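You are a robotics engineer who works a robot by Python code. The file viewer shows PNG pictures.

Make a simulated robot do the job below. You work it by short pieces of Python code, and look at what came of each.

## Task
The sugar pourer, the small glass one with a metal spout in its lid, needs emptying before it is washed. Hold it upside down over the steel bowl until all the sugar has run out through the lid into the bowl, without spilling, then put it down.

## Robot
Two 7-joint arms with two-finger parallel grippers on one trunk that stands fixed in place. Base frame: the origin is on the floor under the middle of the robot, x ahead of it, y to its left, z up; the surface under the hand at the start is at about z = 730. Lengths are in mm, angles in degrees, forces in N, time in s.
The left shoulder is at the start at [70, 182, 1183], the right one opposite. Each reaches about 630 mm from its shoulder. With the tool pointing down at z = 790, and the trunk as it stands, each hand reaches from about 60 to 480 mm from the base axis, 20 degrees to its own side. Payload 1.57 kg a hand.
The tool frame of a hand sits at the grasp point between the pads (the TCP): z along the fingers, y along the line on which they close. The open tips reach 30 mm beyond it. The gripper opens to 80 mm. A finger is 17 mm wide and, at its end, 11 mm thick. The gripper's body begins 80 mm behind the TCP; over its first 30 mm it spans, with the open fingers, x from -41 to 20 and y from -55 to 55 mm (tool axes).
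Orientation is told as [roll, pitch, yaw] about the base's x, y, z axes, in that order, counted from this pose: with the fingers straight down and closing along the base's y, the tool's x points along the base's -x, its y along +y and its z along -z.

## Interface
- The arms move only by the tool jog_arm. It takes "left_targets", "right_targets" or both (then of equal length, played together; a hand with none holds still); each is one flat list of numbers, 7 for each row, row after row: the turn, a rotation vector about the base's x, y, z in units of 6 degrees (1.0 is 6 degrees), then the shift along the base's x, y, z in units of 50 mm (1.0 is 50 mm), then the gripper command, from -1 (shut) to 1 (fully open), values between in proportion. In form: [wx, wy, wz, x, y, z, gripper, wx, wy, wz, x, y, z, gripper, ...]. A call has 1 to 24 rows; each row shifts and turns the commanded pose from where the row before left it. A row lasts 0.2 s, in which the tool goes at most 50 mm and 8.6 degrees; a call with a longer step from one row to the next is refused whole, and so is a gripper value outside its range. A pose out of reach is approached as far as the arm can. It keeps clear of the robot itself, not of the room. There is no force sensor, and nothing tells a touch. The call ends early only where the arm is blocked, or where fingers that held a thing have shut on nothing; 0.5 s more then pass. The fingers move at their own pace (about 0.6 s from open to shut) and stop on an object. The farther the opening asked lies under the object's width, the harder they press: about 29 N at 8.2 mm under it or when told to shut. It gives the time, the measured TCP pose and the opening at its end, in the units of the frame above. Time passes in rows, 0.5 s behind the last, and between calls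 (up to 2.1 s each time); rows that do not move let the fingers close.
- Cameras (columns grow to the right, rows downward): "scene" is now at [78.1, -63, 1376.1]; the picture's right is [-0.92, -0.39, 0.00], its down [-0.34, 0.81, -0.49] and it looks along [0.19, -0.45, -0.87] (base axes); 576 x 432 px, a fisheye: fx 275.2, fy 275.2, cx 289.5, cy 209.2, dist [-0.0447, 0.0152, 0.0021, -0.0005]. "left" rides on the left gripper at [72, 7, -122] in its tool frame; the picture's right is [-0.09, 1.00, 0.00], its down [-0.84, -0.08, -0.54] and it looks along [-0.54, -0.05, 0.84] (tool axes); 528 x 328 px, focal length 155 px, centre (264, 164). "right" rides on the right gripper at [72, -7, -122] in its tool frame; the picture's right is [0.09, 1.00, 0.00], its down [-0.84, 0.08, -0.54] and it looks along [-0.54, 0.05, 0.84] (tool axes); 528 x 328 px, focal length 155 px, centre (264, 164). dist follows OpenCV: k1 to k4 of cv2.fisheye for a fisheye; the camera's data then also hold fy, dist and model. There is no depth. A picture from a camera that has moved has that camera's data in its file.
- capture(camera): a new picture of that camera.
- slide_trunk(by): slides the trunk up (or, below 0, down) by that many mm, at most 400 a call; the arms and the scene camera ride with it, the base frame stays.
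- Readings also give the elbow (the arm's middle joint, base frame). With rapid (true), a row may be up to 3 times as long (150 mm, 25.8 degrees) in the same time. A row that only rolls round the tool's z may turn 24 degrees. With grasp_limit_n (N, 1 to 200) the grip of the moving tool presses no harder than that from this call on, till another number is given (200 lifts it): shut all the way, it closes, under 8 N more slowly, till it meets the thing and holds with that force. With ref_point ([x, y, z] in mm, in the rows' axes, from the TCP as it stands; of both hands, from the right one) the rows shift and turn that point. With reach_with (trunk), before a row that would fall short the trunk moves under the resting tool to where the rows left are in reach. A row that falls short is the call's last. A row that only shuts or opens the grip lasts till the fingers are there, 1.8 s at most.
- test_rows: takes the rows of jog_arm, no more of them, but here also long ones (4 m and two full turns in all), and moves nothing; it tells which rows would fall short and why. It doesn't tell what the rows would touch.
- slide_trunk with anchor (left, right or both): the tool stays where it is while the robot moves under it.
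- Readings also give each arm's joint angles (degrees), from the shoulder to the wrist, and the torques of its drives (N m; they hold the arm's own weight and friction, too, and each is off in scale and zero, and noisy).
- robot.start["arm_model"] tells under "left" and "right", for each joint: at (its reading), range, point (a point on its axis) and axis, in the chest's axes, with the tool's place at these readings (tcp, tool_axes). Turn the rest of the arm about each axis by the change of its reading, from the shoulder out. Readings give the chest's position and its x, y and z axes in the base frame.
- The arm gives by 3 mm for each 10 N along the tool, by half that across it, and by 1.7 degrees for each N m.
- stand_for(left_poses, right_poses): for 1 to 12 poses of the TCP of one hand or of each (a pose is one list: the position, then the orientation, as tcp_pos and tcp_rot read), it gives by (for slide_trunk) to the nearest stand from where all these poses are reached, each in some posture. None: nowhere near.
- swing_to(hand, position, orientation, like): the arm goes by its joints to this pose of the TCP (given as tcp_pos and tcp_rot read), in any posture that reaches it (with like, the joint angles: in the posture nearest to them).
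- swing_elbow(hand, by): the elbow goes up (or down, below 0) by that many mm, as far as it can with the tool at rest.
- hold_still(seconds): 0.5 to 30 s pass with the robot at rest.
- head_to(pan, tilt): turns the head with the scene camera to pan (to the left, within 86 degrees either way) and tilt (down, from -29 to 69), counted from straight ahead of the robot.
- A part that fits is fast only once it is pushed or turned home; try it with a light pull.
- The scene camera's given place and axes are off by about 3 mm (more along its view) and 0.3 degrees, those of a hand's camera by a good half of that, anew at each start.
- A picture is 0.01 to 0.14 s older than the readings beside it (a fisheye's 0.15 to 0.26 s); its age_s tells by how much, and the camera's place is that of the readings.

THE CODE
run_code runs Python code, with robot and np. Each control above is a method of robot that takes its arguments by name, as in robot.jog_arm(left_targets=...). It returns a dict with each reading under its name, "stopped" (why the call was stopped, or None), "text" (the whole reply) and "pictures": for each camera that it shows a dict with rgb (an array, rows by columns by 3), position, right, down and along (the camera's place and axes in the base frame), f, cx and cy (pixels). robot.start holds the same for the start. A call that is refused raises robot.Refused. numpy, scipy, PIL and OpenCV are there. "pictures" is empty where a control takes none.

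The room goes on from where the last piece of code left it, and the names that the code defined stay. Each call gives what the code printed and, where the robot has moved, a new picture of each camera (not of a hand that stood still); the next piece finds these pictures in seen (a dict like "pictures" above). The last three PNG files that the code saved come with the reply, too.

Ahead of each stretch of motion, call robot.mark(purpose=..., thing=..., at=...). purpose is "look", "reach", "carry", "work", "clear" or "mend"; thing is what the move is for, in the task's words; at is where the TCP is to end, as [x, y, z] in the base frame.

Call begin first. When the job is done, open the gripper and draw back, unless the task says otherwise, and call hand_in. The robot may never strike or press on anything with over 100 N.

Request:
begin()

```text
The code runs in /workdir/runs/start0.
time_s: 0.0
left_tcp_pos: [357.2, -7.8, 1197.2]
left_tcp_rot: [-0.1, 0.0, 0.2]
left_finger_gap: 80.1
left_joint angles: [126.7, -6.7, -86.1, 42.9, -62.7, 115.0, -122.8]
left_joint torques: [5.67, 2.4, 2.89, -0.48, 0.01, -0.03, 0.14]
left_elbow: [242.5, 132.4, 1311.1]
right_tcp_pos: [242.2, -270.1, 1101.2]
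right_tcp_rot: [0.0, 0.2, 0.0]
right_finger_gap: 80.3
right_joint angles: [-2.5, 104.0, 34.5, 126.1, -59.0, 105.7, -134.8]
right_joint torques: [2.31, 3.59, 2.46, -1.02, -0.04, 0.04, -0.02]
right_elbow: [91.4, -391.6, 1245.8]
trunk travel left (down, up): [-820.0, 120.0]
chest position: [3.3, -2.4, 1184.0]
chest axes: [[1.0, -0.0002, -0.002], [0.0002, 1.0, 0.0018], [0.002, -0.0018, 1.0]]
head pan, tilt: [-67.3, 60.8]
at 0 s; pictures: scene, right, left
```

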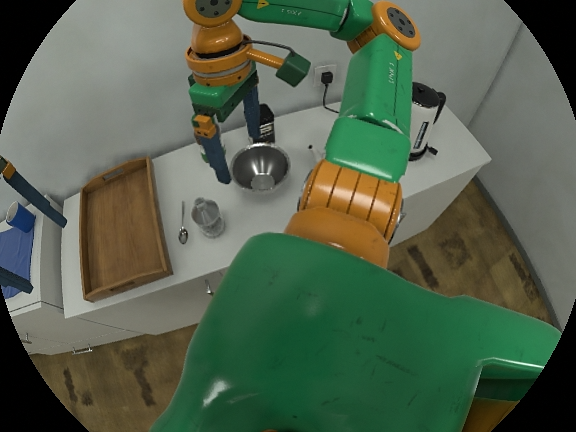

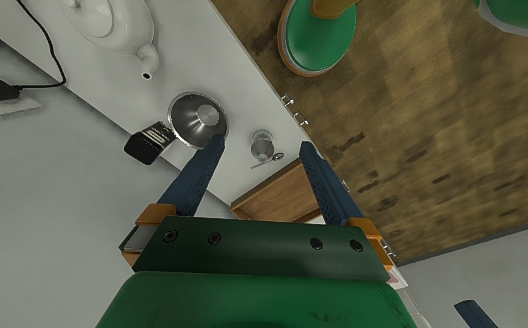

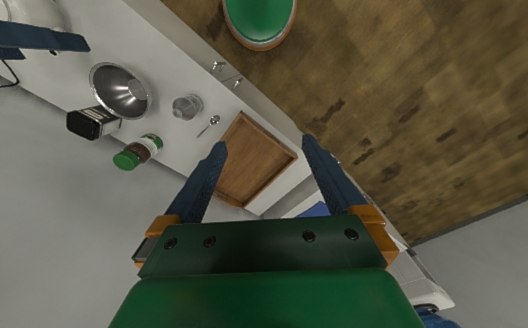

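```python
import cv2, json
from PIL import Image
S=robot.start
print(S.keys())
for k,v in S.items():
    if k not in('pictures',): print(k,':',v)
for c,p in S['pictures'].items():
    print(c,{k:v for k,v in p.items() if k!='rgb'})
def crop(p,x0,y0,x1,y1,s,name):
    im=Image.fromarray(np.array(p['rgb']).astype(np.uint8)).crop((x0,y0,x1,y1)).resize(((x1-x0)*s,(y1-y0)*s),Image.BICUBIC); im.save(name)
crop(S['pictures']['scene'],160,110,310,260,6,'a.png')
crop(S['pictures']['right'],150,80,310,190,6,'b.png')
crop(S['pictures']['left'],70,50,230,180,6,'c.png')
```

```text
dict_keys(['stopped', 'text', 'time_s', 'left_tcp_pos', 'left_tcp_rot', 'left_finger_gap', 'left_joint angles', 'left_joint torques', 'left_elbow', 'right_tcp_pos', 'right_tcp_rot', 'right_finger_gap', 'right_joint angles', 'right_joint torques', 'right_elbow', 'trunk travel left (down, up)', 'chest position', 'chest axes', 'head pan, tilt', 'pictures', 'arm_model'])
stopped : None
text : time_s: 0.0
left_tcp_pos: [357.2, -7.8, 1197.2]
left_tcp_rot: [-0.1, 0.0, 0.2]
left_finger_gap: 80.1
left_joint angles: [126.7, -6.7, -86.1, 42.9, -62.7, 115.0, -122.8]
left_joint torques: [5.67, 2.4, 2.89, -0.48, 0.01, -0.03, 0.14]
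left_elbow: [242.5, 132.4, 1311.1]
right_tcp_pos: [242.2, -270.1, 1101.2]
right_tcp_rot: [0.0, 0.2, 0.0]
right_finger_gap: 80.3
right_joint angles: [-2.5, 104.0, 34.5, 126.1, -59.0, 105.7, -134.8]
right_joint torques: [2.31, 3.59, 2.46, -1.02, -0.04, 0.04, -0.02]
right_elbow: [91.4, -391.6, 1245.8]
trunk travel left (down, up): [-820.0, 120.0]
chest position: [3.3, -2.4, 1184.0]
chest axes: [[1.0, -0.0002, -0.002], [0.0002, 1.0, 0.0018], [0.002, -0.0018, 1.0]]
head pan, tilt: [-67.3, 60.8]
time_s : 0.0
left_tcp_pos : [357.2, -7.8, 1197.2]
left_tcp_rot : [-0.1, 0.0, 0.2]
left_finger_gap : 80.1
left_joint angles : [126.7, -6.7, -86.1, 42.9, -62.7, 115.0, -122.8]
left_joint torques : [5.67, 2.4, 2.89, -0.48, 0.01, -0.03, 0.14]
left_elbow : [242.5, 132.4, 1311.1]
right_tcp_pos : [242.2, -270.1, 1101.2]
right_tcp_rot : [0.0, 0.2, 0.0]
right_finger_gap : 80.3
right_joint angles : [-2.5, 104.0, 34.5, 126.1, -59.0, 105.7, -134.8]
right_joint torques : [2.31, 3.59, 2.46, -1.02, -0.04, 0.04, -0.02]
right_elbow : [91.4, -391.6, 1245.8]
trunk travel left (down, up) : [-820.0, 120.0]
chest position : [3.3, -2.4, 1184.0]
chest axes : [[1.0, -0.0002, -0.002], [0.0002, 1.0, 0.0018], [0.002, -0.0018, 1.0]]
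head pan, tilt : [-67.3, 60.8]
arm_model : {'left': {'at': [126.72, -6.7, -86.11, 42.9, -62.69, 114.99, -122.82], 'range': [[-66.0, 170.0], [-23.0, 147.0], [-147.0, 147.0], [2.0, 144.0], [-164.0, 164.0], [-115.0, 115.0], [-172.0, 172.0]], 'point': [[67.7, 131.9, -0.3], [67.7, 184.1, -0.4], [119.8, 176.5, 38.6], [238.3, 136.7, 129.4], [284.3, 102.2, 166.2], [351.6, -1.9, 224.8], [351.8, -2.1, 169.8]], 'axis': [[0.0, -1.0, 0.0018], [-0.5995, 0.0014, 0.8003], [-0.7949, 0.1156, -0.5957], [0.5918, -0.0687, -0.8031], [-0.4912, 0.7592, -0.427], [0.8394, 0.5435, 0.0008], [-0.0034, 0.0037, 1.0]], 'slides': [False, False, False, False, False, False, False], 'tcp': [352.3, -2.7, 14.8], 'tool_axes': [[-1.0, -0.0019, -0.0034], [-0.0019, 1.0, -0.0037], [0.0034, -0.0037, -1.0]]}, 'right': {'at': [-2.55, 103.98, 34.5, 126.15, -58.96, 105.74, -134.83], 'range': [[-66.0, 170.0], [-23.0, 147.0], [-147.0, 147.0], [2.0, 144.0], [-164.0, 164.0], [-115.0, 115.0], [-172.0, 172.0]], 'point': [[67.7, -127.7, 0.2], [67.7, -180.0, 0.3], [68.3, -243.5, 16.2], [88.9, -388.7, 64.8], [144.0, -360.3, 93.5], [236.9, -266.7, 130.8], [237.0, -266.8, 75.8]], 'axis': [[0.0, -1.0, 0.0018], [-0.9991, 0.0001, 0.0425], [0.0103, -0.97, 0.2431], [-0.5319, 0.2006, 0.8227], [0.6777, 0.6834, 0.2716], [-0.7093, 0.7049, -0.0036], [0.0028, -0.0023, -1.0]], 'slides': [False, False, False, False, False, False, False], 'tcp': [237.4, -267.1, -79.2], 'tool_axes': [[-1.0, -0.0001, -0.0028], [-0.0001, 1.0, -0.0023], [0.0028, -0.0023, -1.0]]}}
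scene {'position': array([  78.1,  -63. , 1376.1]), 'right': array([-0.9225, -0.3861,  0.0011]), 'down': array([-0.338 ,  0.8061, -0.4857]), 'along': array([ 0.1866, -0.4485, -0.8741]), 'f': 275.2, 'cx': 289.5, 'cy': 209.2, 'fy': 275.2, 'dist': array([-0.0447,  0.0152,  0.0021, -0.0005]), 'model': 'fisheye', 'age_s': 0.162}
right {'position': array([ 169.5, -277.7, 1223.7]), 'right': array([-0.0932,  0.9957,  0.0016]), 'down': array([0.8366, 0.0775, 0.5422]), 'along': array([ 0.5398,  0.0519, -0.8402]), 'f': 155.1, 'cx': 264.0, 'cy': 164.0, 'age_s': 0.043}
left {'position': array([ 2.851e+02, -1.200e+00,  1.318e+03]), 'right': array([ 8.98e-02,  9.96e-01, -1.00e-04]), 'down': array([ 0.838 , -0.0755,  0.5403]), 'along': array([ 0.5382, -0.0487, -0.8415]), 'f': 155.1, 'cx': 264.0, 'cy': 164.0, 'age_s': 0.027}
at 0 s; pictures: a.png, b.png, c.png
```

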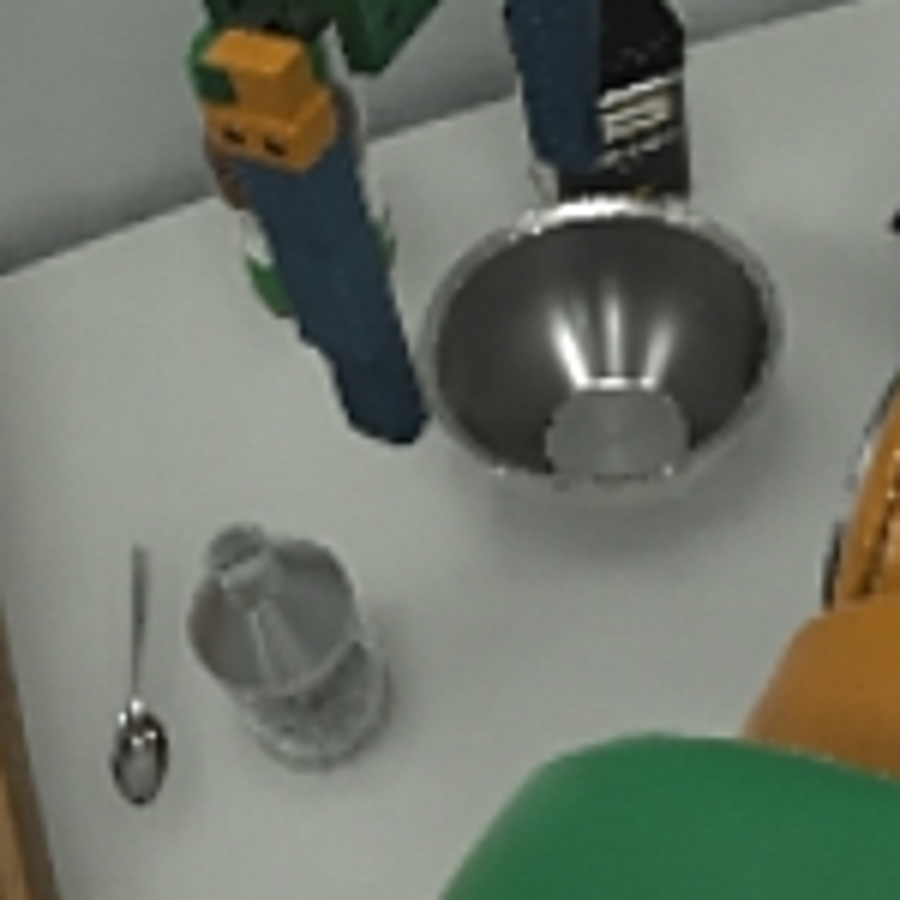

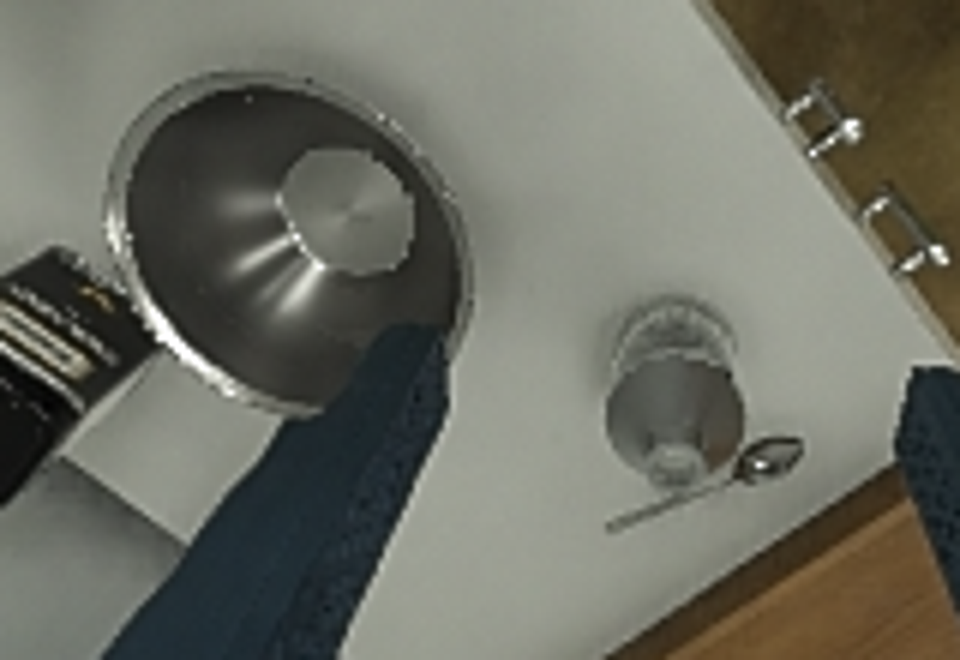

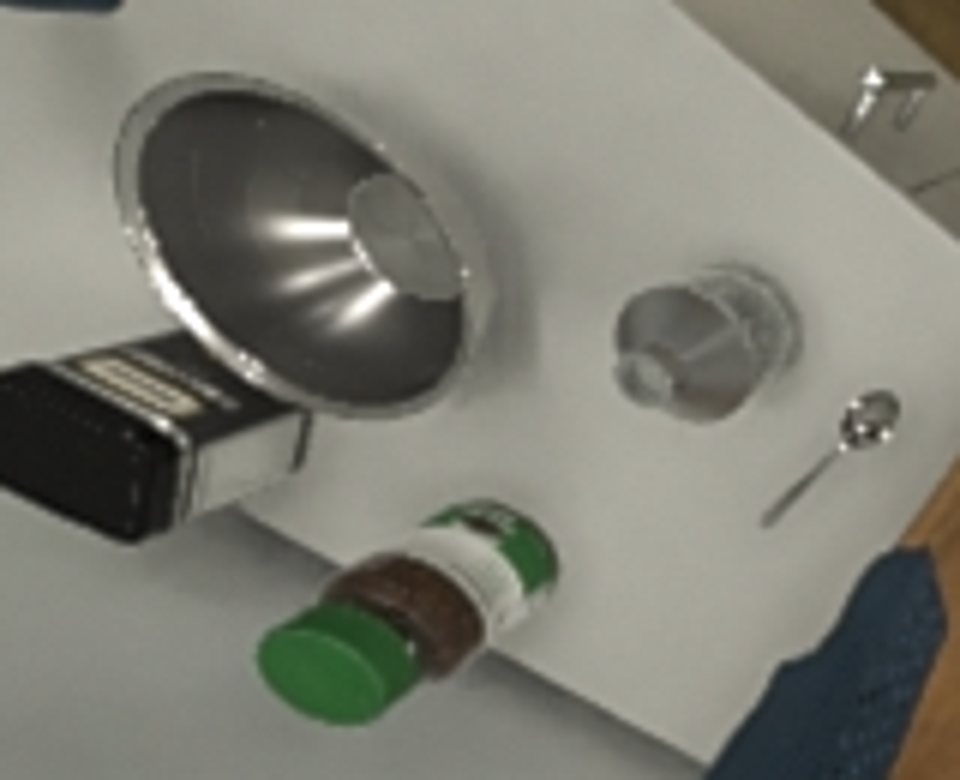

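```python
from scipy.spatial.transform import Rotation as Rot
from scipy.optimize import least_squares
np.set_printoptions(precision=2,suppress=True,linewidth=160)
def camR(p):
    R=np.array([p['right'],p['down'],p['along']],float)
    u,s,vt=np.linalg.svd(R); return u@vt
def proj(p,X):
    X=np.atleast_2d(np.array(X,float)); c=(X-p['position'])@camR(p).T
    if p.get('model')=='fisheye':
        r=np.hypot(c[:,0],c[:,1]); th=np.arctan2(r,c[:,2]); k=p['dist']
        td=th*(1+k[0]*th**2+k[1]*th**4+k[2]*th**6+k[3]*th**8)
        return np.stack([p['cx']+p['f']*td*c[:,0]/r,p['cy']+p['fy']*td*c[:,1]/r],1)
    return np.stack([p['cx']+p['f']*c[:,0]/c[:,2],p['cy']+p['f']*c[:,1]/c[:,2]],1)
def ray(p,u,v):
    x=(u-p['cx'])/p['f']; y=(v-p['cy'])/p['f']
    if p.get('model')=='fisheye':
        td=np.hypot(x,y); th=td;k=p['dist']
        for i in range(30): th=td/(1+k[0]*th**2+k[1]*th**4+k[2]*th**6+k[3]*th**8)
        d=np.array([np.sin(th)*x/td,np.sin(th)*y/td,np.cos(th)])
    else: d=np.array([x,y,1.]); d/=np.linalg.norm(d)
    return camR(p).T@d
def onz(p,u,v,z):
    d=ray(p,u,v); return p['position']+d*(z-p['position'][2])/d[2]
def tri(obs):
    A=np.zeros((3,3));b=np.zeros(3)
    for p,u,v in obs:
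        d=ray(p,u,v);M=np.eye(3)-np.outer(d,d);A+=M;b+=M@p['position']
    X=np.linalg.solve(A,b)
    return X,[proj(p,X)[0]-[u,v] for p,u,v in obs]
P0=S['pictures']; sc,rc,lc=P0['scene'],P0['right'],P0['left']
A=lambda u,v:(sc,160+u/6,110+v/6)
B=lambda u,v:(rc,150+u/6,80+v/6)
C=lambda u,v:(lc,70+u/6,50+v/6)
print('spout',tri([A(238,548),B(678,466),C(643,380)]))
print('bowl bottom',tri([A(617,437),B(348,212),C(410,237)]))
print('spoon end',tri([A(139,547),B(608,528),C(765,524)]))
print('spoon bowl',tri([A(139,757),B(768,459),C(870,420)]))
# average captures
def avg(cam,n=8):
    ims=[]
    for i in range(n):
        r=robot.capture(camera=cam); p=r['pictures'][cam]; ims.append(np.array(p['rgb'],float))
    q=dict(p); q['rgb']=np.mean(ims,0); return q
sc=avg('scene');rc=avg('right');lc=avg('left')
print(robot.capture(camera='scene')['text'])
crop(sc,180,185,240,245,16,'a.png')
crop(rc,235,115,295,175,16,'b.png')
crop(sc,0,0,576,432,2,'c.png')
```

```text
spout (array([ 379.66, -261.37,  866.92]), [array([-0.53,  1.38]), array([-0.46,  0.2 ]), array([-0.87, -0.04])])
bowl bottom (array([ 319.08, -439.68,  732.61]), [array([-0.65,  0.83]), array([-0.29, -0.49]), array([-0.69,  0.26])])
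spoon end (array([ 508.84, -295.19,  731.07]), [array([-0.53,  1.3 ]), array([-0.3 ,  0.01]), array([-0.77,  0.16])])
spoon bowl (array([ 442.87, -201.55,  740.73]), [array([-0.55,  0.78]), array([-0.21, -0.09]), array([-0.52,  0.02])])
taken
at 0 s; pictures: a.png, b.png, c.png
```

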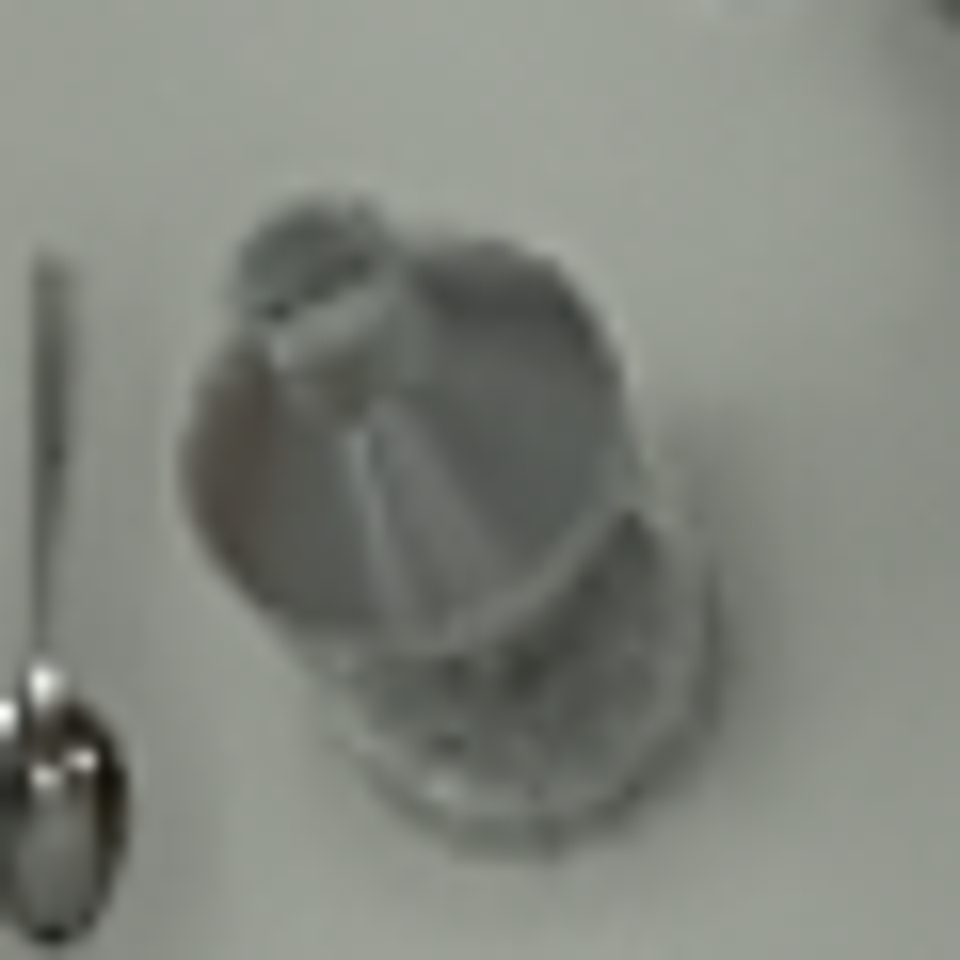

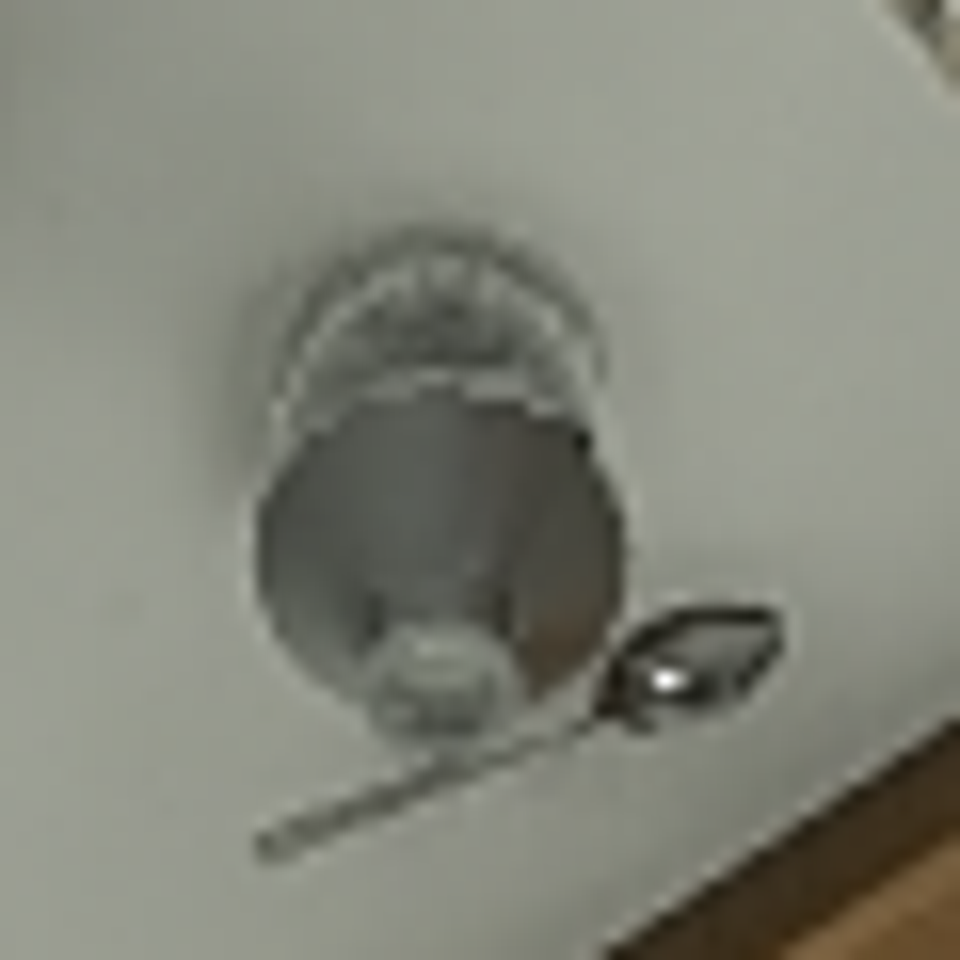

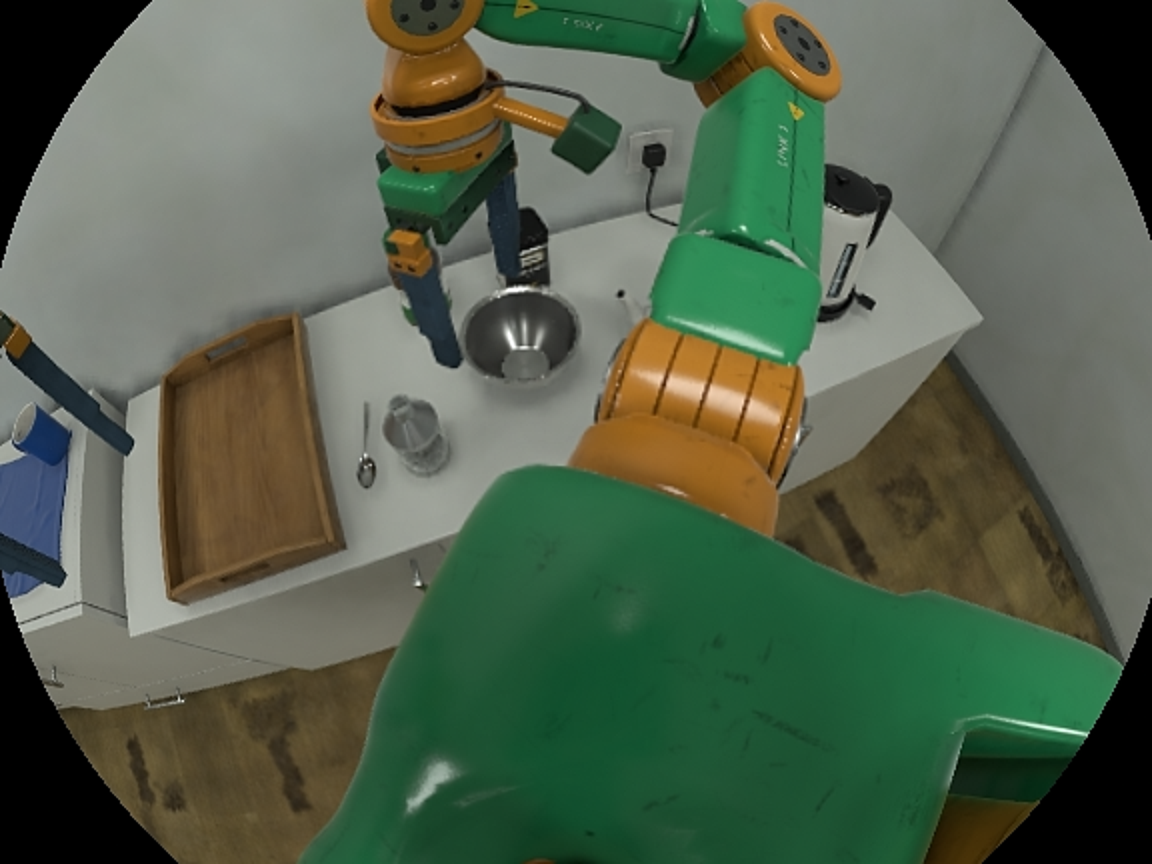

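```python
def circ(c,r,n=120):
    t=np.linspace(0,2*np.pi,n); return np.stack([c[0]+r*np.cos(t),c[1]+r*np.sin(t),np.full(n,c[2])],1)
def fitc(obs,x0,z=None):
    def f(x):
        zz=x[2] if z is None else z
        return [np.hypot(*(onz(p,u,v,zz)[:2]-x[:2]))-x[3] for p,u,v in obs]
    r=least_squares(f,x0); return r.x,r.fun
bo=[A(*q) for q in [(420,360),(470,250),(600,197),(720,225),(783,330),(745,435),(620,497),(500,475)]]+[B(*q) for q in [(103,215),(150,105),(250,68),(385,115),(472,270),(300,415),(160,338)]]+[C(*q) for q in [(113,170),(210,72),(380,145),(490,290),(380,417),(250,380),(135,255)]]
print('bowl',fitc(bo,[319,-440,800,75]))
A2=lambda u,v:(sc,180+u/16,185+v/16)
B2=lambda u,v:(rc,235+u/16,115+v/16)
li=[A2(*q) for q in [(180,460),(230,580),(400,640),(540,570),(625,420),(580,290),(480,235)]]+[B2(*q) for q in [(255,550),(310,440),(440,388),(580,440),(628,560),(580,670),(310,680)]]+[C(*q) for q in [(615,335),(670,283),(735,325),(755,375),(705,422)]]
print('lid',fitc(li,[380,-261,820,33]))
ba=[A2(*q) for q in [(720,650),(660,790),(530,855),(400,810)]]+[B2(*q) for q in [(272,380),(330,275),(440,232),(560,280),(605,370)]]+[C(*q) for q in [(735,260),(790,295),(803,335),(785,370)]]
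print('base',fitc(ba,[380,-261,730,33],z=730))
def topmap(p,z,x0=-200,x1=800,y0=-900,y1=200):
    xs=np.arange(x1,x0,-1.);ys=np.arange(y1,y0,-1.)
    Y,X=np.meshgrid(ys,xs); uv=proj(p,np.stack([X.ravel(),Y.ravel(),np.full(X.size,z)],1)).reshape(*X.shape,2).astype(np.float32)-.5
    im=cv2.remap(np.array(p['rgb']).astype(np.uint8),uv[...,0],uv[...,1],cv2.INTER_CUBIC)
    for x in range(x0,x1,100):
        cv2.line(im,(0,x1-x),(2000,x1-x),(255,255,0),1); cv2.putText(im,str(x),(2,x1-x-3),0,.5,(255,0,0))
    for y in range(y0,y1,100):
        cv2.line(im,(y1-y,0),(y1-y,2000),(255,255,0),1); cv2.putText(im,str(y),(y1-y+2,12),0,.5,(255,0,0))
    return im
Image.fromarray(topmap(rc,730)).save('a.png');Image.fromarray(topmap(lc,730)).save('b.png');Image.fromarray(topmap(sc,730)).save('c.png')
```

```text
bowl (array([ 321.73, -442.69,  806.19,   82.07]), array([-2.96,  1.52,  4.6 ,  3.63, -0.47,  0.75,  0.75, -2.72, -0.57, -3.24, -2.54, -0.62, -0.13, -1.04, -0.83,  0.35, -0.34, -0.13,  8.66, -4.57, -0.84,
        0.72]))
lid (array([ 380.41, -261.8 ,  819.93,   34.77]), array([-0.92, -2.38, -0.99, -0.57,  1.88,  2.07,  1.73, -1.05, -1.83, -1.13, -0.29, -0.28,  0.57,  0.82, -2.29,  1.46,  1.19,  2.8 , -0.77]))
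base (array([ 382.69, -263.  ,  730.  ,   33.09]), array([ 0.82, -1.42, -2.  , -2.91,  2.08, -2.19, -2.02,  0.16,  3.08,  2.86,  1.71,  0.84, -1.01]))
at 0 s; pictures: a.png, b.png, c.png
```

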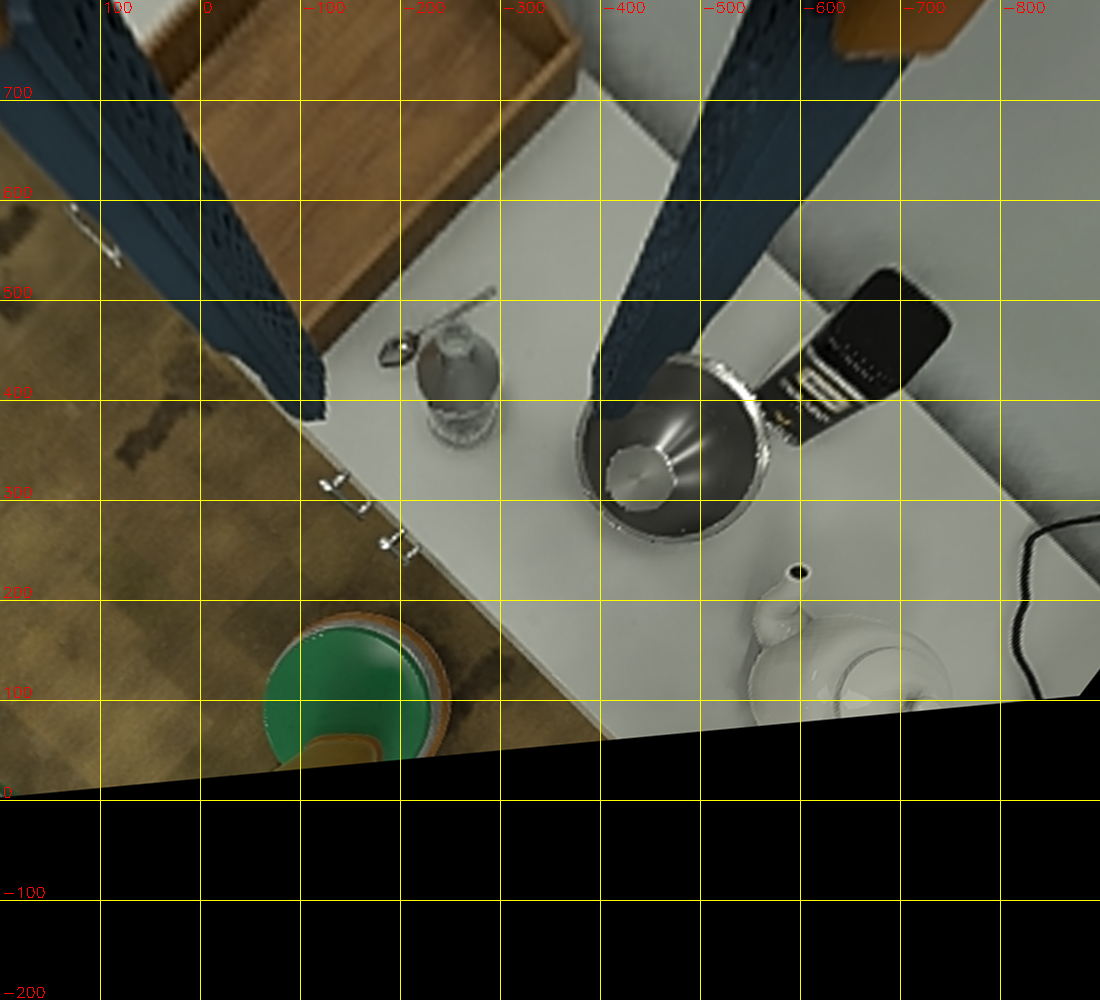

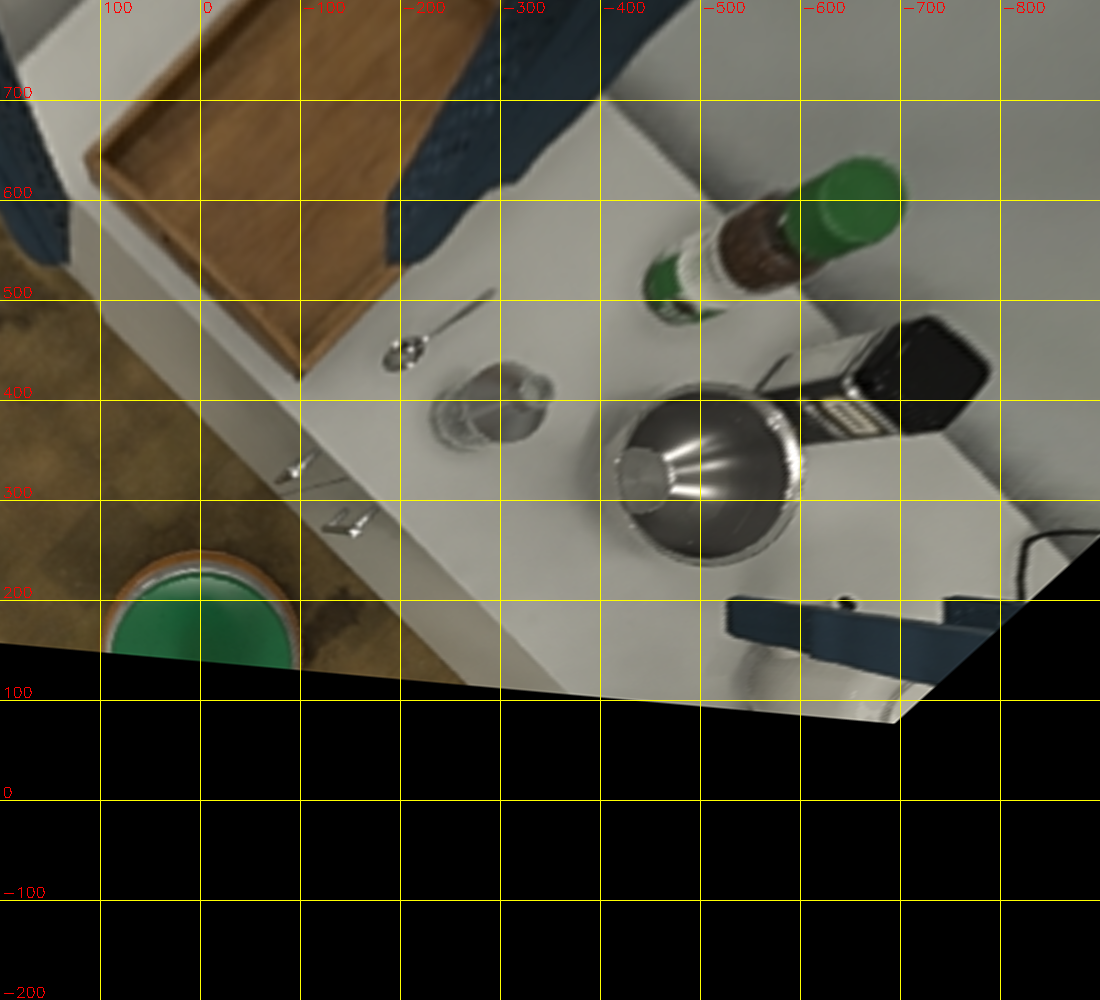

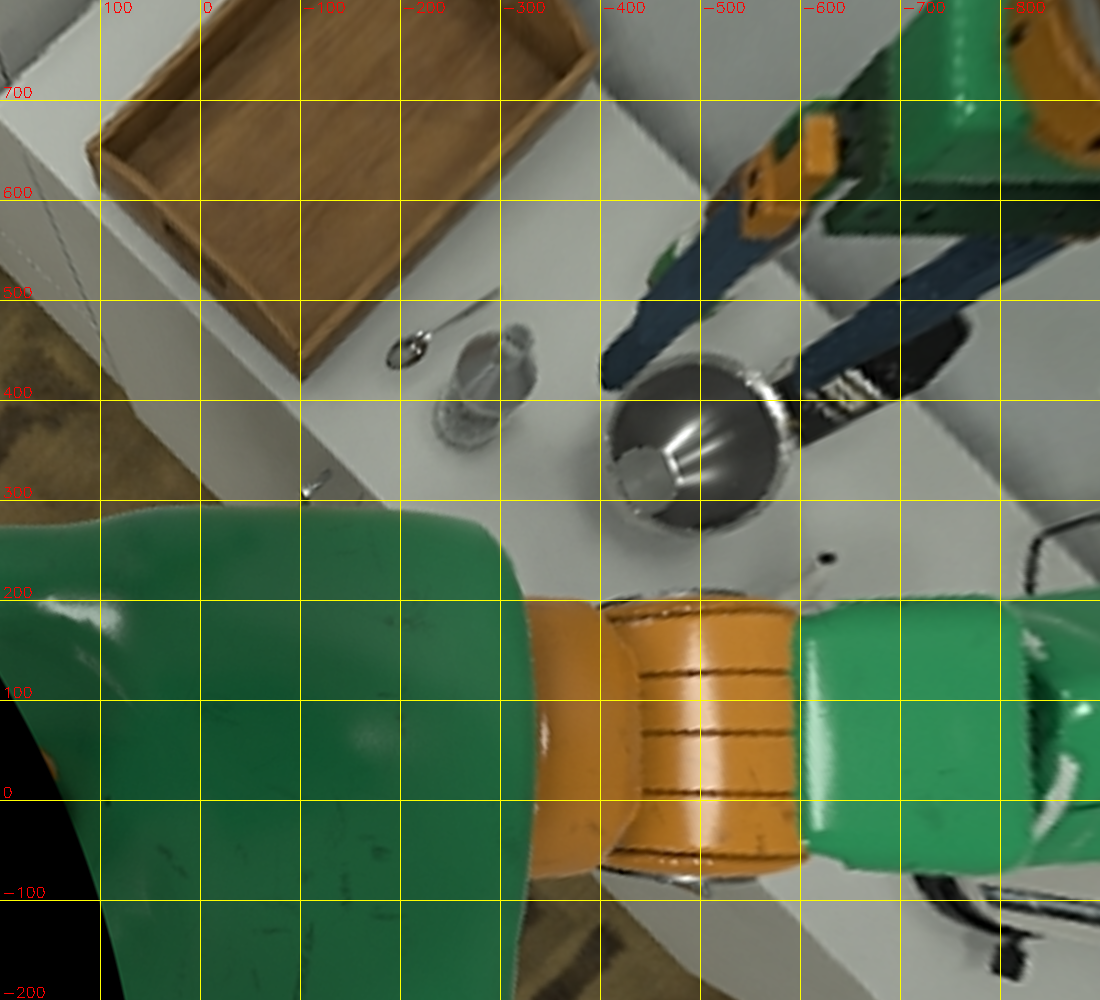

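```python
M=S['arm_model']['right']; q0=np.array(M['at']); rng=np.array(M['range'])
def fk(q,chest):
    R=np.eye(3);t=np.zeros(3);pts=[]
    for i in range(7):
        a=np.array(M['axis'][i]);a/=np.linalg.norm(a);p=np.array(M['point'][i])
        pts.append(R@p+t+chest)
        Ri=Rot.from_rotvec(a*np.radians(q[i]-q0[i])).as_matrix()
        t=t+R@(p-Ri@p);R=R@Ri
    return R@np.array(M['tcp'])+t+chest,R@np.array(M['tool_axes']).T,np.array(pts)
R00=np.diag([-1.,1,-1])
def rpy2R(r): return Rot.from_euler('xyz',r,degrees=True).as_matrix()@R00
def R2rpy(R): return Rot.from_matrix(R@R00.T).as_euler('xyz',degrees=True)
def side(psi,pitch,roll=0):
    Rb=np.array([[0,0,1.],[0,-1,0],[1,0,0]]).T
    return Rot.from_euler('z',psi,degrees=True).as_matrix()@Rot.from_euler('y',pitch,degrees=True).as_matrix()@Rb@Rot.from_euler('z',roll,degrees=True).as_matrix()
def ik(p,R,qi,chest,w=.02):
    def f(q):
        a,b,_=fk(q,chest); return np.r_[a-p,3*np.degrees(Rot.from_matrix(b@R.T).as_rotvec()),w*(q-qi)]
    r=least_squares(f,np.clip(qi,rng[:,0]+1,rng[:,1]-1),bounds=(rng[:,0],rng[:,1])); return r.x,np.linalg.norm(r.fun[:6])
ch0=np.array(S['chest position'])
print(fk(q0,ch0)[0])
print('teapot spout',tri([(sc,310.5,147),(rc,146.5,76),(lc,54,53)]))
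PC=np.array([381,-262.]);BC=np.array([321,-441.])
for dz in(-100,-160,-220):
  ch=ch0+[0,0,dz]
  for psi in(-15,-30,-45):
    ps=np.array(S['right_tcp_pos'])+[0,0,dz];Rs=rpy2R(S['right_tcp_rot']);Rg=side(psi,5);pg=np.r_[PC,783]
    rv=Rot.from_matrix(Rg@Rs.T).as_rotvec();q=q0.copy();em=0
    pp=pg-70*Rg[:,2]+[0,0,15]
    for s in np.linspace(0,1,15)[1:]:
        q,e=ik(ps+(pp-ps)*s,Rot.from_rotvec(rv*s).as_matrix()@Rs,q,ch);em=max(em,e)
    print(dz,psi,'pre',q.round(),round(em,1),fk(q,ch)[2][[3,5]].round().ravel())
    q,e=ik(pg,Rg,q,ch);print('   grasp',q.round(),round(e,1),fk(q,ch)[2][[3,5]].round().ravel())
    q,e=ik(np.r_[BC,885],side(-45,-5),q,ch);print('   bowl',q.round(),round(e,1),fk(q,ch)[2][[3,5]].round().ravel())
```

```text
[ 240.7 -269.5 1104.8]
teapot spout (array([ 214.05, -528.93,  838.18]), [array([-0.4 ,  0.91]), array([-0.54, -0.56]), array([-0.9 ,  0.39])])
-100 -15 pre [ -66.  147.   10.  144. -164.   91. -172.] 151.8 [ 249. -298. 1140.  201. -197.  971.]
   grasp [ -66.  147.   11.  138. -164.   86. -172.] 153.0 [ 249. -298. 1140.  221. -201.  964.]
   bowl [ -66.  147.  -15.  131. -164.  103. -172.] 52.7 [ 244. -306. 1138.  199. -279.  942.]
-100 -30 pre [ -66.  147.   10.  144. -164.   90. -172.] 140.7 [ 249. -298. 1140.  201. -196.  971.]
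   grasp [ -66.  147.    9.  137. -164.   86. -172.] 136.6 [ 249. -298. 1140.  222. -206.  961.]
   bowl [ -66.  147.  -15.  131. -164.  103. -172.] 52.7 [ 244. -306. 1138.  199. -279.  942.]
-100 -45 pre [ -66.  147.   11.  144. -164.   90. -172.] 143.4 [ 249. -298. 1140.  202. -195.  972.]
   grasp [ -66.  147.    8.  136. -164.   85. -172.] 132.6 [ 249. -299. 1140.  223. -211.  959.]
   bowl [ -66.  147.  -15.  131. -164.  103. -172.] 52.7 [ 244. -306. 1138.  199. -279.  942.]
-160 -15 pre [ -66.  147.   12.  144. -164.  100. -172.] 139.0 [ 249. -298. 1080.  203. -193.  913.]
   grasp [ -66.  147.   13.  144. -164.  100. -172.] 130.1 [ 250. -297. 1081.  205. -189.  915.]
   bowl [ -66.  147.  -16.  134. -164.  115. -171.] 20.8 [ 244. -306. 1078.  191. -276.  885.]
-160 -30 pre [ -66.  147.   12.  144. -164.   99. -172.] 127.3 [ 249. -297. 1080.  203. -192.  913.]
   grasp [ -66.  147.   12.  143. -164.  100. -172.] 111.8 [ 249. -298. 1080.  207. -194.  911.]
   bowl [ -66.  147.  -16.  134. -164.  115. -171.] 20.8 [ 244. -306. 1078.  191. -276.  885.]
-160 -45 pre [ -66.  147.   18.  144. -157.  100. -172.] 130.1 [ 250. -296. 1081.  209. -179.  920.]
   grasp [ -66.  147.   10.  141. -164.   99. -172.] 108.4 [ 249. -298. 1080.  209. -199.  907.]
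   bowl [ -66.  147.  -16.  134. -164.  115. -171.] 20.8 [ 244. -306. 1078.  191. -276.  885.]
-220 -15 pre [ -66.  147.   14.  144. -164.  111. -172.] 136.6 [ 250. -297. 1021.  205. -189.  855.]
   grasp [ -66.  147.   15.  144. -164.  109. -172.] 117.0 [ 250. -296. 1021.  207. -185.  857.]
   bowl [ -54.  147.  -20.  139. -164.  115. -172.] 26.3 [ 228. -308. 1053.  195. -276.  855.]
-220 -30 pre [ -66.  147.   14.  144. -164.  110. -172.] 125.3 [ 250. -297. 1021.  206. -187.  856.]
   grasp [ -66.  147.   14.  144. -164.  110. -172.] 96.7 [ 250. -297. 1021.  205. -189.  855.]
   bowl [ -54.  147.  -20.  139. -164.  115. -172.] 26.3 [ 228. -308. 1053.  195. -276.  855.]
-220 -45 pre [ -66.  147.   35.  144. -137.  114. -172.] 124.9 [ 252. -290. 1025.  222. -143.  889.]
   grasp [ -66.  147.   12.  144. -164.  110. -172.] 93.5 [ 249. -297. 1020.  203. -192.  853.]
   bowl [ -54.  147.  -20.  139. -164.  115. -172.] 26.3 [ 228. -308. 1053.  195. -276.  855.]
at 0 s; pictures: none, as the robot has not moved
```

```python
def sols(p,R,ch,n=25):
    rs=np.random.RandomState(0);out=[]
    for i in range(n):
        qi=rng[:,0]+(rng[:,1]-rng[:,0])*(.15+.7*rs.rand(7))
        q,e=ik(p,R,qi,ch,w=.005)
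        if e<.5: out.append(np.r_[q,fk(q,ch)[2][3]])
    out=np.array(out); return out[np.argsort(out[:,8])] if len(out) else out
ch=ch0+[0,0,-120]
print('grasp');print(sols(np.r_[PC,783],side(-30,5),ch).round())
print('over');print(sols(np.r_[BC,885],side(-50,0,90),ch).round())
print('pour');print(sols(np.r_[BC,885],side(-50,-5,180),ch).round())
```

```text
grasp
[[  28.   44.  -92.  104.  -48. -102.  -60.  150. -320.  912.]
 [  21.   44.  -83.  104.  -52.  -98.  -64.  135. -319.  905.]
 [  14.   43.  -75.  104.  -56.  -94.  -67.  120. -317.  898.]
 [   8.   42.  -67.  104.  -60.  -90.  -69.  106. -313.  891.]
 [   5.   40.  -62.  104.  -62.  -87.  -71.   96. -309.  887.]
 [  -0.   38.  -54.  104.  -65.  -83.  -73.   83. -303.  881.]
 [  -5.   35.  -48.  104.  -68.  -78.  -75.   71. -295.  876.]
 [  -6.   34.  -46.  104.  111.   77.  104.   67. -292.  874.]
 [  -6.   34.  -45.  104.  110.   76.  104.   65. -291.  874.]
 [ -10.   31.  -40.  104.  -72.  -72.  -77.   56. -282.  870.]
 [ -12.   28.  -36.  104.  -74.  -69.  -78.   47. -274.  866.]
 [ -14.   26.  -32.  104.  -77.  -65.  -79.   40. -266.  864.]
 [ -15.   25.  -31.  104.  -77.  -64.  -80.   38. -263.  863.]
 [ -19.   18.  -23.  104.  -82.  -56.  -81.   24. -240.  858.]
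 [ -20.   15.  -20.  104.  -84.  -53.  -82.   19. -231.  857.]
 [ -23.    5.  -10.  104.   88.   41.   98.    8. -196.  855.]
 [ -24.   -8.    0.  104. -105.  -28.  -79.    5. -152.  857.]
 [ -24.   -9.    1.  104.   74.   27.  102.    5. -150.  857.]
 [ -22.  -23.   14.  104.   40.   14.  126.   16. -102.  867.]]
over
[[  10.   83.  -66.  125.  -36. -103.   38.   88. -397. 1019.]
 [   7.   83.  -62.  125.  -36. -102.   38.   87. -396. 1018.]
 [   5.   82.  -61.  125.  -36. -102.   38.   86. -396. 1018.]
 [ -33.   70.  -14.  125.  135.   92. -155.   45. -386.  986.]
 [ -36.   64.   -8.  125.  -48.  -87.   21.   32. -378.  973.]
 [ -38.   51.    1.  125.  -52.  -77.   12.    6. -353.  943.]
 [ -37.   45.    5.  125.  126.   71. -172.   -3. -339.  929.]
 [ -37.   45.    5.  125.  126.   71. -172.   -3. -339.  929.]
 [ -32.   22.   16.  125.  122.   50.  172.  -17. -270.  883.]
 [ -29.   14.   20.  125.  -57.  -43.  -14.  -13. -244.  871.]
 [ -22.   -1.   30.  125.  -50.  -28.  -33.    8. -188.  854.]
 [ -20.   -5.   33.  125.  -45.  -24.  -41.   16. -175.  852.]
 [  85.   -5.  147.  125.   46.  -90.  141.  287. -174. 1026.]
 [  85.   -5.  147.  125.   46.  -90.  141.  287. -174. 1026.]
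 [  85.   -5.  147.  125.   46.  -90.  141.  287. -174. 1026.]
 [ -17.   -9.   36.  125.  -39.  -21.  -51.   26. -161.  851.]
 [ -15.  -11.   38.  125.  147.   19.  122.   32. -153.  850.]
 [ -15.  -12.   38.  125.  148.   19.  121.   33. -152.  850.]
 [ -14.  -13.   39.  125.  -29.  -18.  -63.   36. -148.  850.]
 [ -11.  -16.   43.  125.  -18.  -16.  -77.   46. -137.  851.]
 [ -10.  -17.   44.  125.  -15.  -16.  -80.   49. -135.  851.]
 [  -7.  -20.   47.  125.   -2.  -16.  -96.   59. -125.  853.]
 [  -7.  -20.   48.  125.    1.  -16. -100.   62. -123.  853.]
 [  -5.  -22.   50.  125.   10.  -16. -110.   69. -117.  855.]]
pour
[[  31.   80.  -91.  120.  -39. -108.  132.  102. -393. 1013.]
 [  -1.   78.  -55.  120.  -44. -103.  127.   82. -392. 1001.]
 [  -5.   77.  -50.  120.  -44. -102.  126.   79. -392.  999.]
 [  -9.   77.  -46.  120.  -45. -102.  125.   76. -391.  997.]
 [ 161.  107.  147.  120.  132.   98.  -58.   64. -388.  988.]
 [ -35.   45.    0.  120.  -62.  -73.  104.    1. -338.  926.]
 [ -34.   31.    9.  120.  113.   59.  -83.  -13. -298.  898.]
 [ -33.   28.   10.  120.  112.   56.  -84.  -14. -290.  893.]
 [ -33.   27.   11.  120.  112.   55.  -85.  -15. -285.  891.]
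 [ -30.   17.   17.  120.  -71.  -44.   90.  -14. -253.  875.]
 [ -28.   10.   21.  120.  109.   37.  -94.  -10. -230.  866.]
 [ -27.    8.   22.  120.  -72.  -35.   85.   -8. -223.  863.]
 [ -26.    7.   24.  120.  108.   33.  -96.   -6. -216.  862.]
 [ -26.    6.   24.  120.  108.   33.  -97.   -5. -215.  861.]
 [ -25.    3.   26.  120.  108.   29.  -99.   -1. -204.  858.]
 [  76.  -11.  143.  120.   56.  -86. -126.  278. -154.  997.]
 [  -9.  -19.   46.  120.  -11.   -5.    5.   53. -128.  852.]
 [  -7.  -21.   49.  120.   22.   -6.  -30.   62. -121.  854.]
 [  -7.  -21.   49.  120.   23.   -6.  -31.   62. -121.  854.]
 [  -4.  -23.   52.  120.   47.   -8.  -57.   72. -114.  856.]]
at 0 s; pictures: none, as the robot has not moved
```

```python
psi=-30
h=np.array([np.cos(np.radians(psi)),np.sin(np.radians(psi)),0])
DZ=-130
pre=np.r_[PC,805]-85*h; Rpre=side(psi,12)
print(pre,R2rpy(Rpre), np.abs(rpy2R(R2rpy(Rpre))-Rpre).max())
qp,e=ik(pre-[0,0,DZ],Rpre,np.array([-20,45,-45,125,-65,-85,-73.]),ch0);print(qp,e,fk(qp,ch0)[2])
for s in np.linspace(0,1,11):
    p,R,pts=fk(q0+(qp-q0)*s,ch0);print(round(s,1),p.round(),R[:,2],pts[3].round(),pts[5].round())
print(robot.stand_for(right_poses=[list(np.r_[pre,R2rpy(Rpre)]),list(np.r_[PC,780,R2rpy(side(psi,5))]),list(np.r_[BC,885,R2rpy(side(-40,-5,180))])])['text'])
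print(robot.stand_for(right_poses=[list(np.r_[pre-[0,0,DZ],R2rpy(Rpre)])])['text'])
```

```text
[ 307.39 -219.5   805.  ] [ -0.  78. 150.] 3.608224830031759e-16
[-17.71  34.04 -52.62 128.37 -73.15 -89.9  -90.74] 0.005956221974554116 [[  71.   -130.1  1184.2 ]
 [  71.   -182.4  1184.3 ]
 [  54.53 -219.13 1132.67]
 [  26.11 -290.14  998.44]
 [  60.4  -235.1   976.95]
 [ 129.5  -116.76  978.57]
 [ 176.11 -143.65  967.19]]
0.0 [ 241. -270. 1105.] [ 0. -0. -1.] [  92. -391. 1249.] [ 240. -269. 1315.]
0.1 [ 276. -220. 1074.] [ 0.1   0.32 -0.94] [  94. -398. 1219.] [ 256. -288. 1272.]
0.2 [ 311. -176. 1060.] [ 0.22  0.58 -0.78] [  93. -401. 1189.] [ 265. -299. 1224.]
0.3 [ 345. -145. 1057.] [ 0.37  0.74 -0.56] [  90. -400. 1159.] [ 266. -301. 1175.]
0.4 [ 376. -131. 1058.] [ 0.54  0.77 -0.33] [  85. -394. 1129.] [ 261. -294. 1127.]
0.5 [ 400. -133. 1056.] [ 0.71  0.69 -0.12] [  79. -385. 1100.] [ 250. -278. 1082.]
0.6 [ 414. -148. 1046.] [0.86 0.51 0.01] [  70. -372. 1074.] [ 233. -255. 1043.]
0.7 [ 413. -170. 1026.] [0.96 0.26 0.06] [  60. -356. 1050.] [ 211. -225. 1012.]
0.8 [ 395. -193.  998.] [ 1.   -0.01  0.03] [  49. -336. 1029.] [ 185. -191.  991.]
0.9 [ 360. -210.  965.] [ 0.96 -0.27 -0.07] [  38. -314. 1012.] [ 158. -154.  979.]
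1.0 [ 307. -220.  935.] [ 0.85 -0.49 -0.21] [  26. -290.  998.] [ 129. -117.  979.]
by: -100.0
by: 0.0
at 0 s; pictures: scene
```

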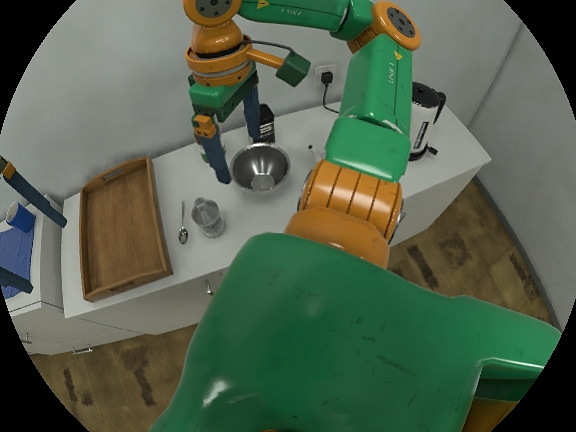

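```python
robot.mark(purpose="reach",thing="sugar pourer",at=[381,-262,780])
r=robot.swing_to(hand="right",position=[float(x) for x in pre-[0,0,DZ]],orientation=[float(x) for x in R2rpy(Rpre)],like=[float(x) for x in qp])
print(r['text'],r['stopped'])
if r['stopped'] is None and np.linalg.norm(np.array(r['right_tcp_pos'])-(pre-[0,0,DZ]))<8:
    r=robot.slide_trunk(by=DZ);print(r['text'],r['stopped'])
```

```text
time_s: 4.3
left_tcp_pos: [356.9, -7.7, 1197.2]
left_tcp_rot: [0.0, 0.1, 0.2]
left_finger_gap: 80.1
left_joint angles: [126.5, -7.3, -85.5, 41.9, -63.4, 115.5, -123.1]
left_joint torques: [5.72, 2.61, 2.83, -0.41, 0.02, -0.02, 0.11]
left_elbow: [242.1, 130.8, 1311.9]
right_tcp_pos: [307.1, -219.5, 935.1]
right_tcp_rot: [0.0, 77.9, 149.9]
right_finger_gap: 80.3
right_joint angles: [-19.0, 33.3, -51.2, 129.2, -73.9, -88.9, -91.9]
right_joint torques: [0.85, 0.83, 0.73, 2.59, -0.94, 0.07, -0.02]
right_elbow: [22.6, -287.9, 997.8]
trunk travel left (down, up): [-820.0, 120.0]
chest position: [2.2, -1.9, 1182.4]
chest axes: [[1.0, 0.0, -0.0015], [0.0, 1.0, 0.0011], [0.0015, -0.0011, 1.0]]
head pan, tilt: [-67.3, 60.8] None
time_s: 6.5
left_tcp_pos: [356.5, -7.0, 1066.4]
left_tcp_rot: [-0.1, 0.1, 0.2]
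left_finger_gap: 80.1
left_joint angles: [126.5, -7.0, -85.9, 42.5, -63.0, 115.1, -122.9]
left_joint torques: [5.08, 2.74, 2.62, -0.28, -0.06, -0.06, 0.18]
left_elbow: [241.2, 132.5, 1184.6]
right_tcp_pos: [307.7, -219.1, 806.0]
right_tcp_rot: [0.0, 78.0, 149.9]
right_finger_gap: 80.3
right_joint angles: [-18.8, 33.2, -51.3, 129.1, -73.9, -89.0, -91.9]
right_joint torques: [0.73, 0.26, 0.6, 2.76, -0.98, 0.14, 0.01]
right_elbow: [20.1, -285.8, 867.4]
trunk travel left (down, up): [-690.0, 250.0]
chest position: [2.4, -1.7, 1053.3]
chest axes: [[1.0, 0.0, -0.0015], [0.0, 1.0, 0.0011], [0.0015, -0.0011, 1.0]]
head pan, tilt: [-67.3, 60.8] None
at 6 s; pictures: scene, right, left
```

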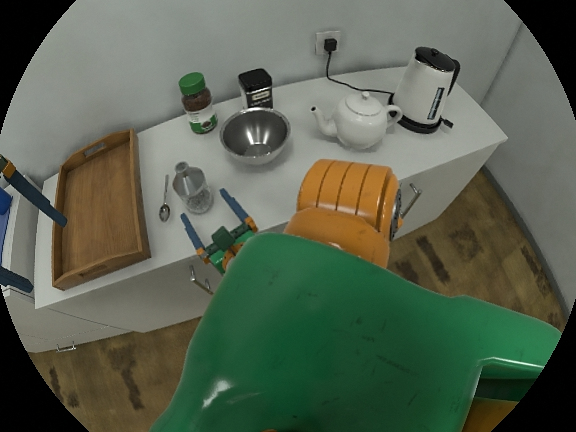

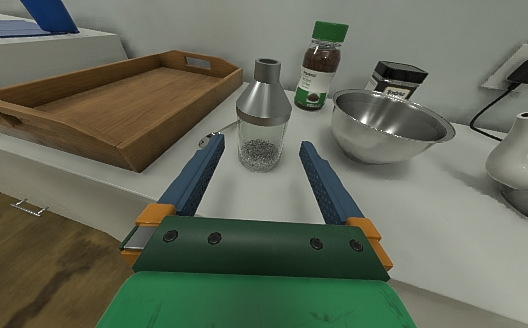

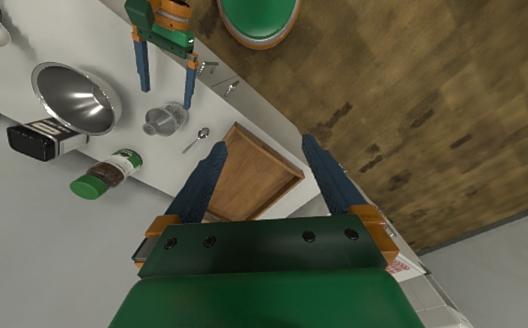

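```python
sc1=avg('scene',5);rc1=avg('right',5);lc1=avg('left',5)
def over(p,x0,y0,x1,y1,s,name,curves=()):
    im=np.array(Image.fromarray(np.array(p['rgb']).astype(np.uint8)).crop((x0,y0,x1,y1)).resize(((x1-x0)*s,(y1-y0)*s),Image.BICUBIC))
    for c in curves:
        for u,v in (proj(p,c)-[x0,y0])*s: cv2.circle(im,(int(u),int(v)),1,(255,0,0),-1)
    Image.fromarray(im).save(name)
cv=[circ([*PC,730],33,50),circ([*PC,820],34.5,50),circ([*PC,867],13,20),circ([*BC,806],82,80)]
over(rc1,210,50,320,180,8,'a.png',cv)
over(rc1,320,70,470,180,7,'b.png',cv)
over(sc1,160,100,300,225,8,'c.png',cv)
```

```text
at 6 s; pictures: a.png, b.png, c.png
```

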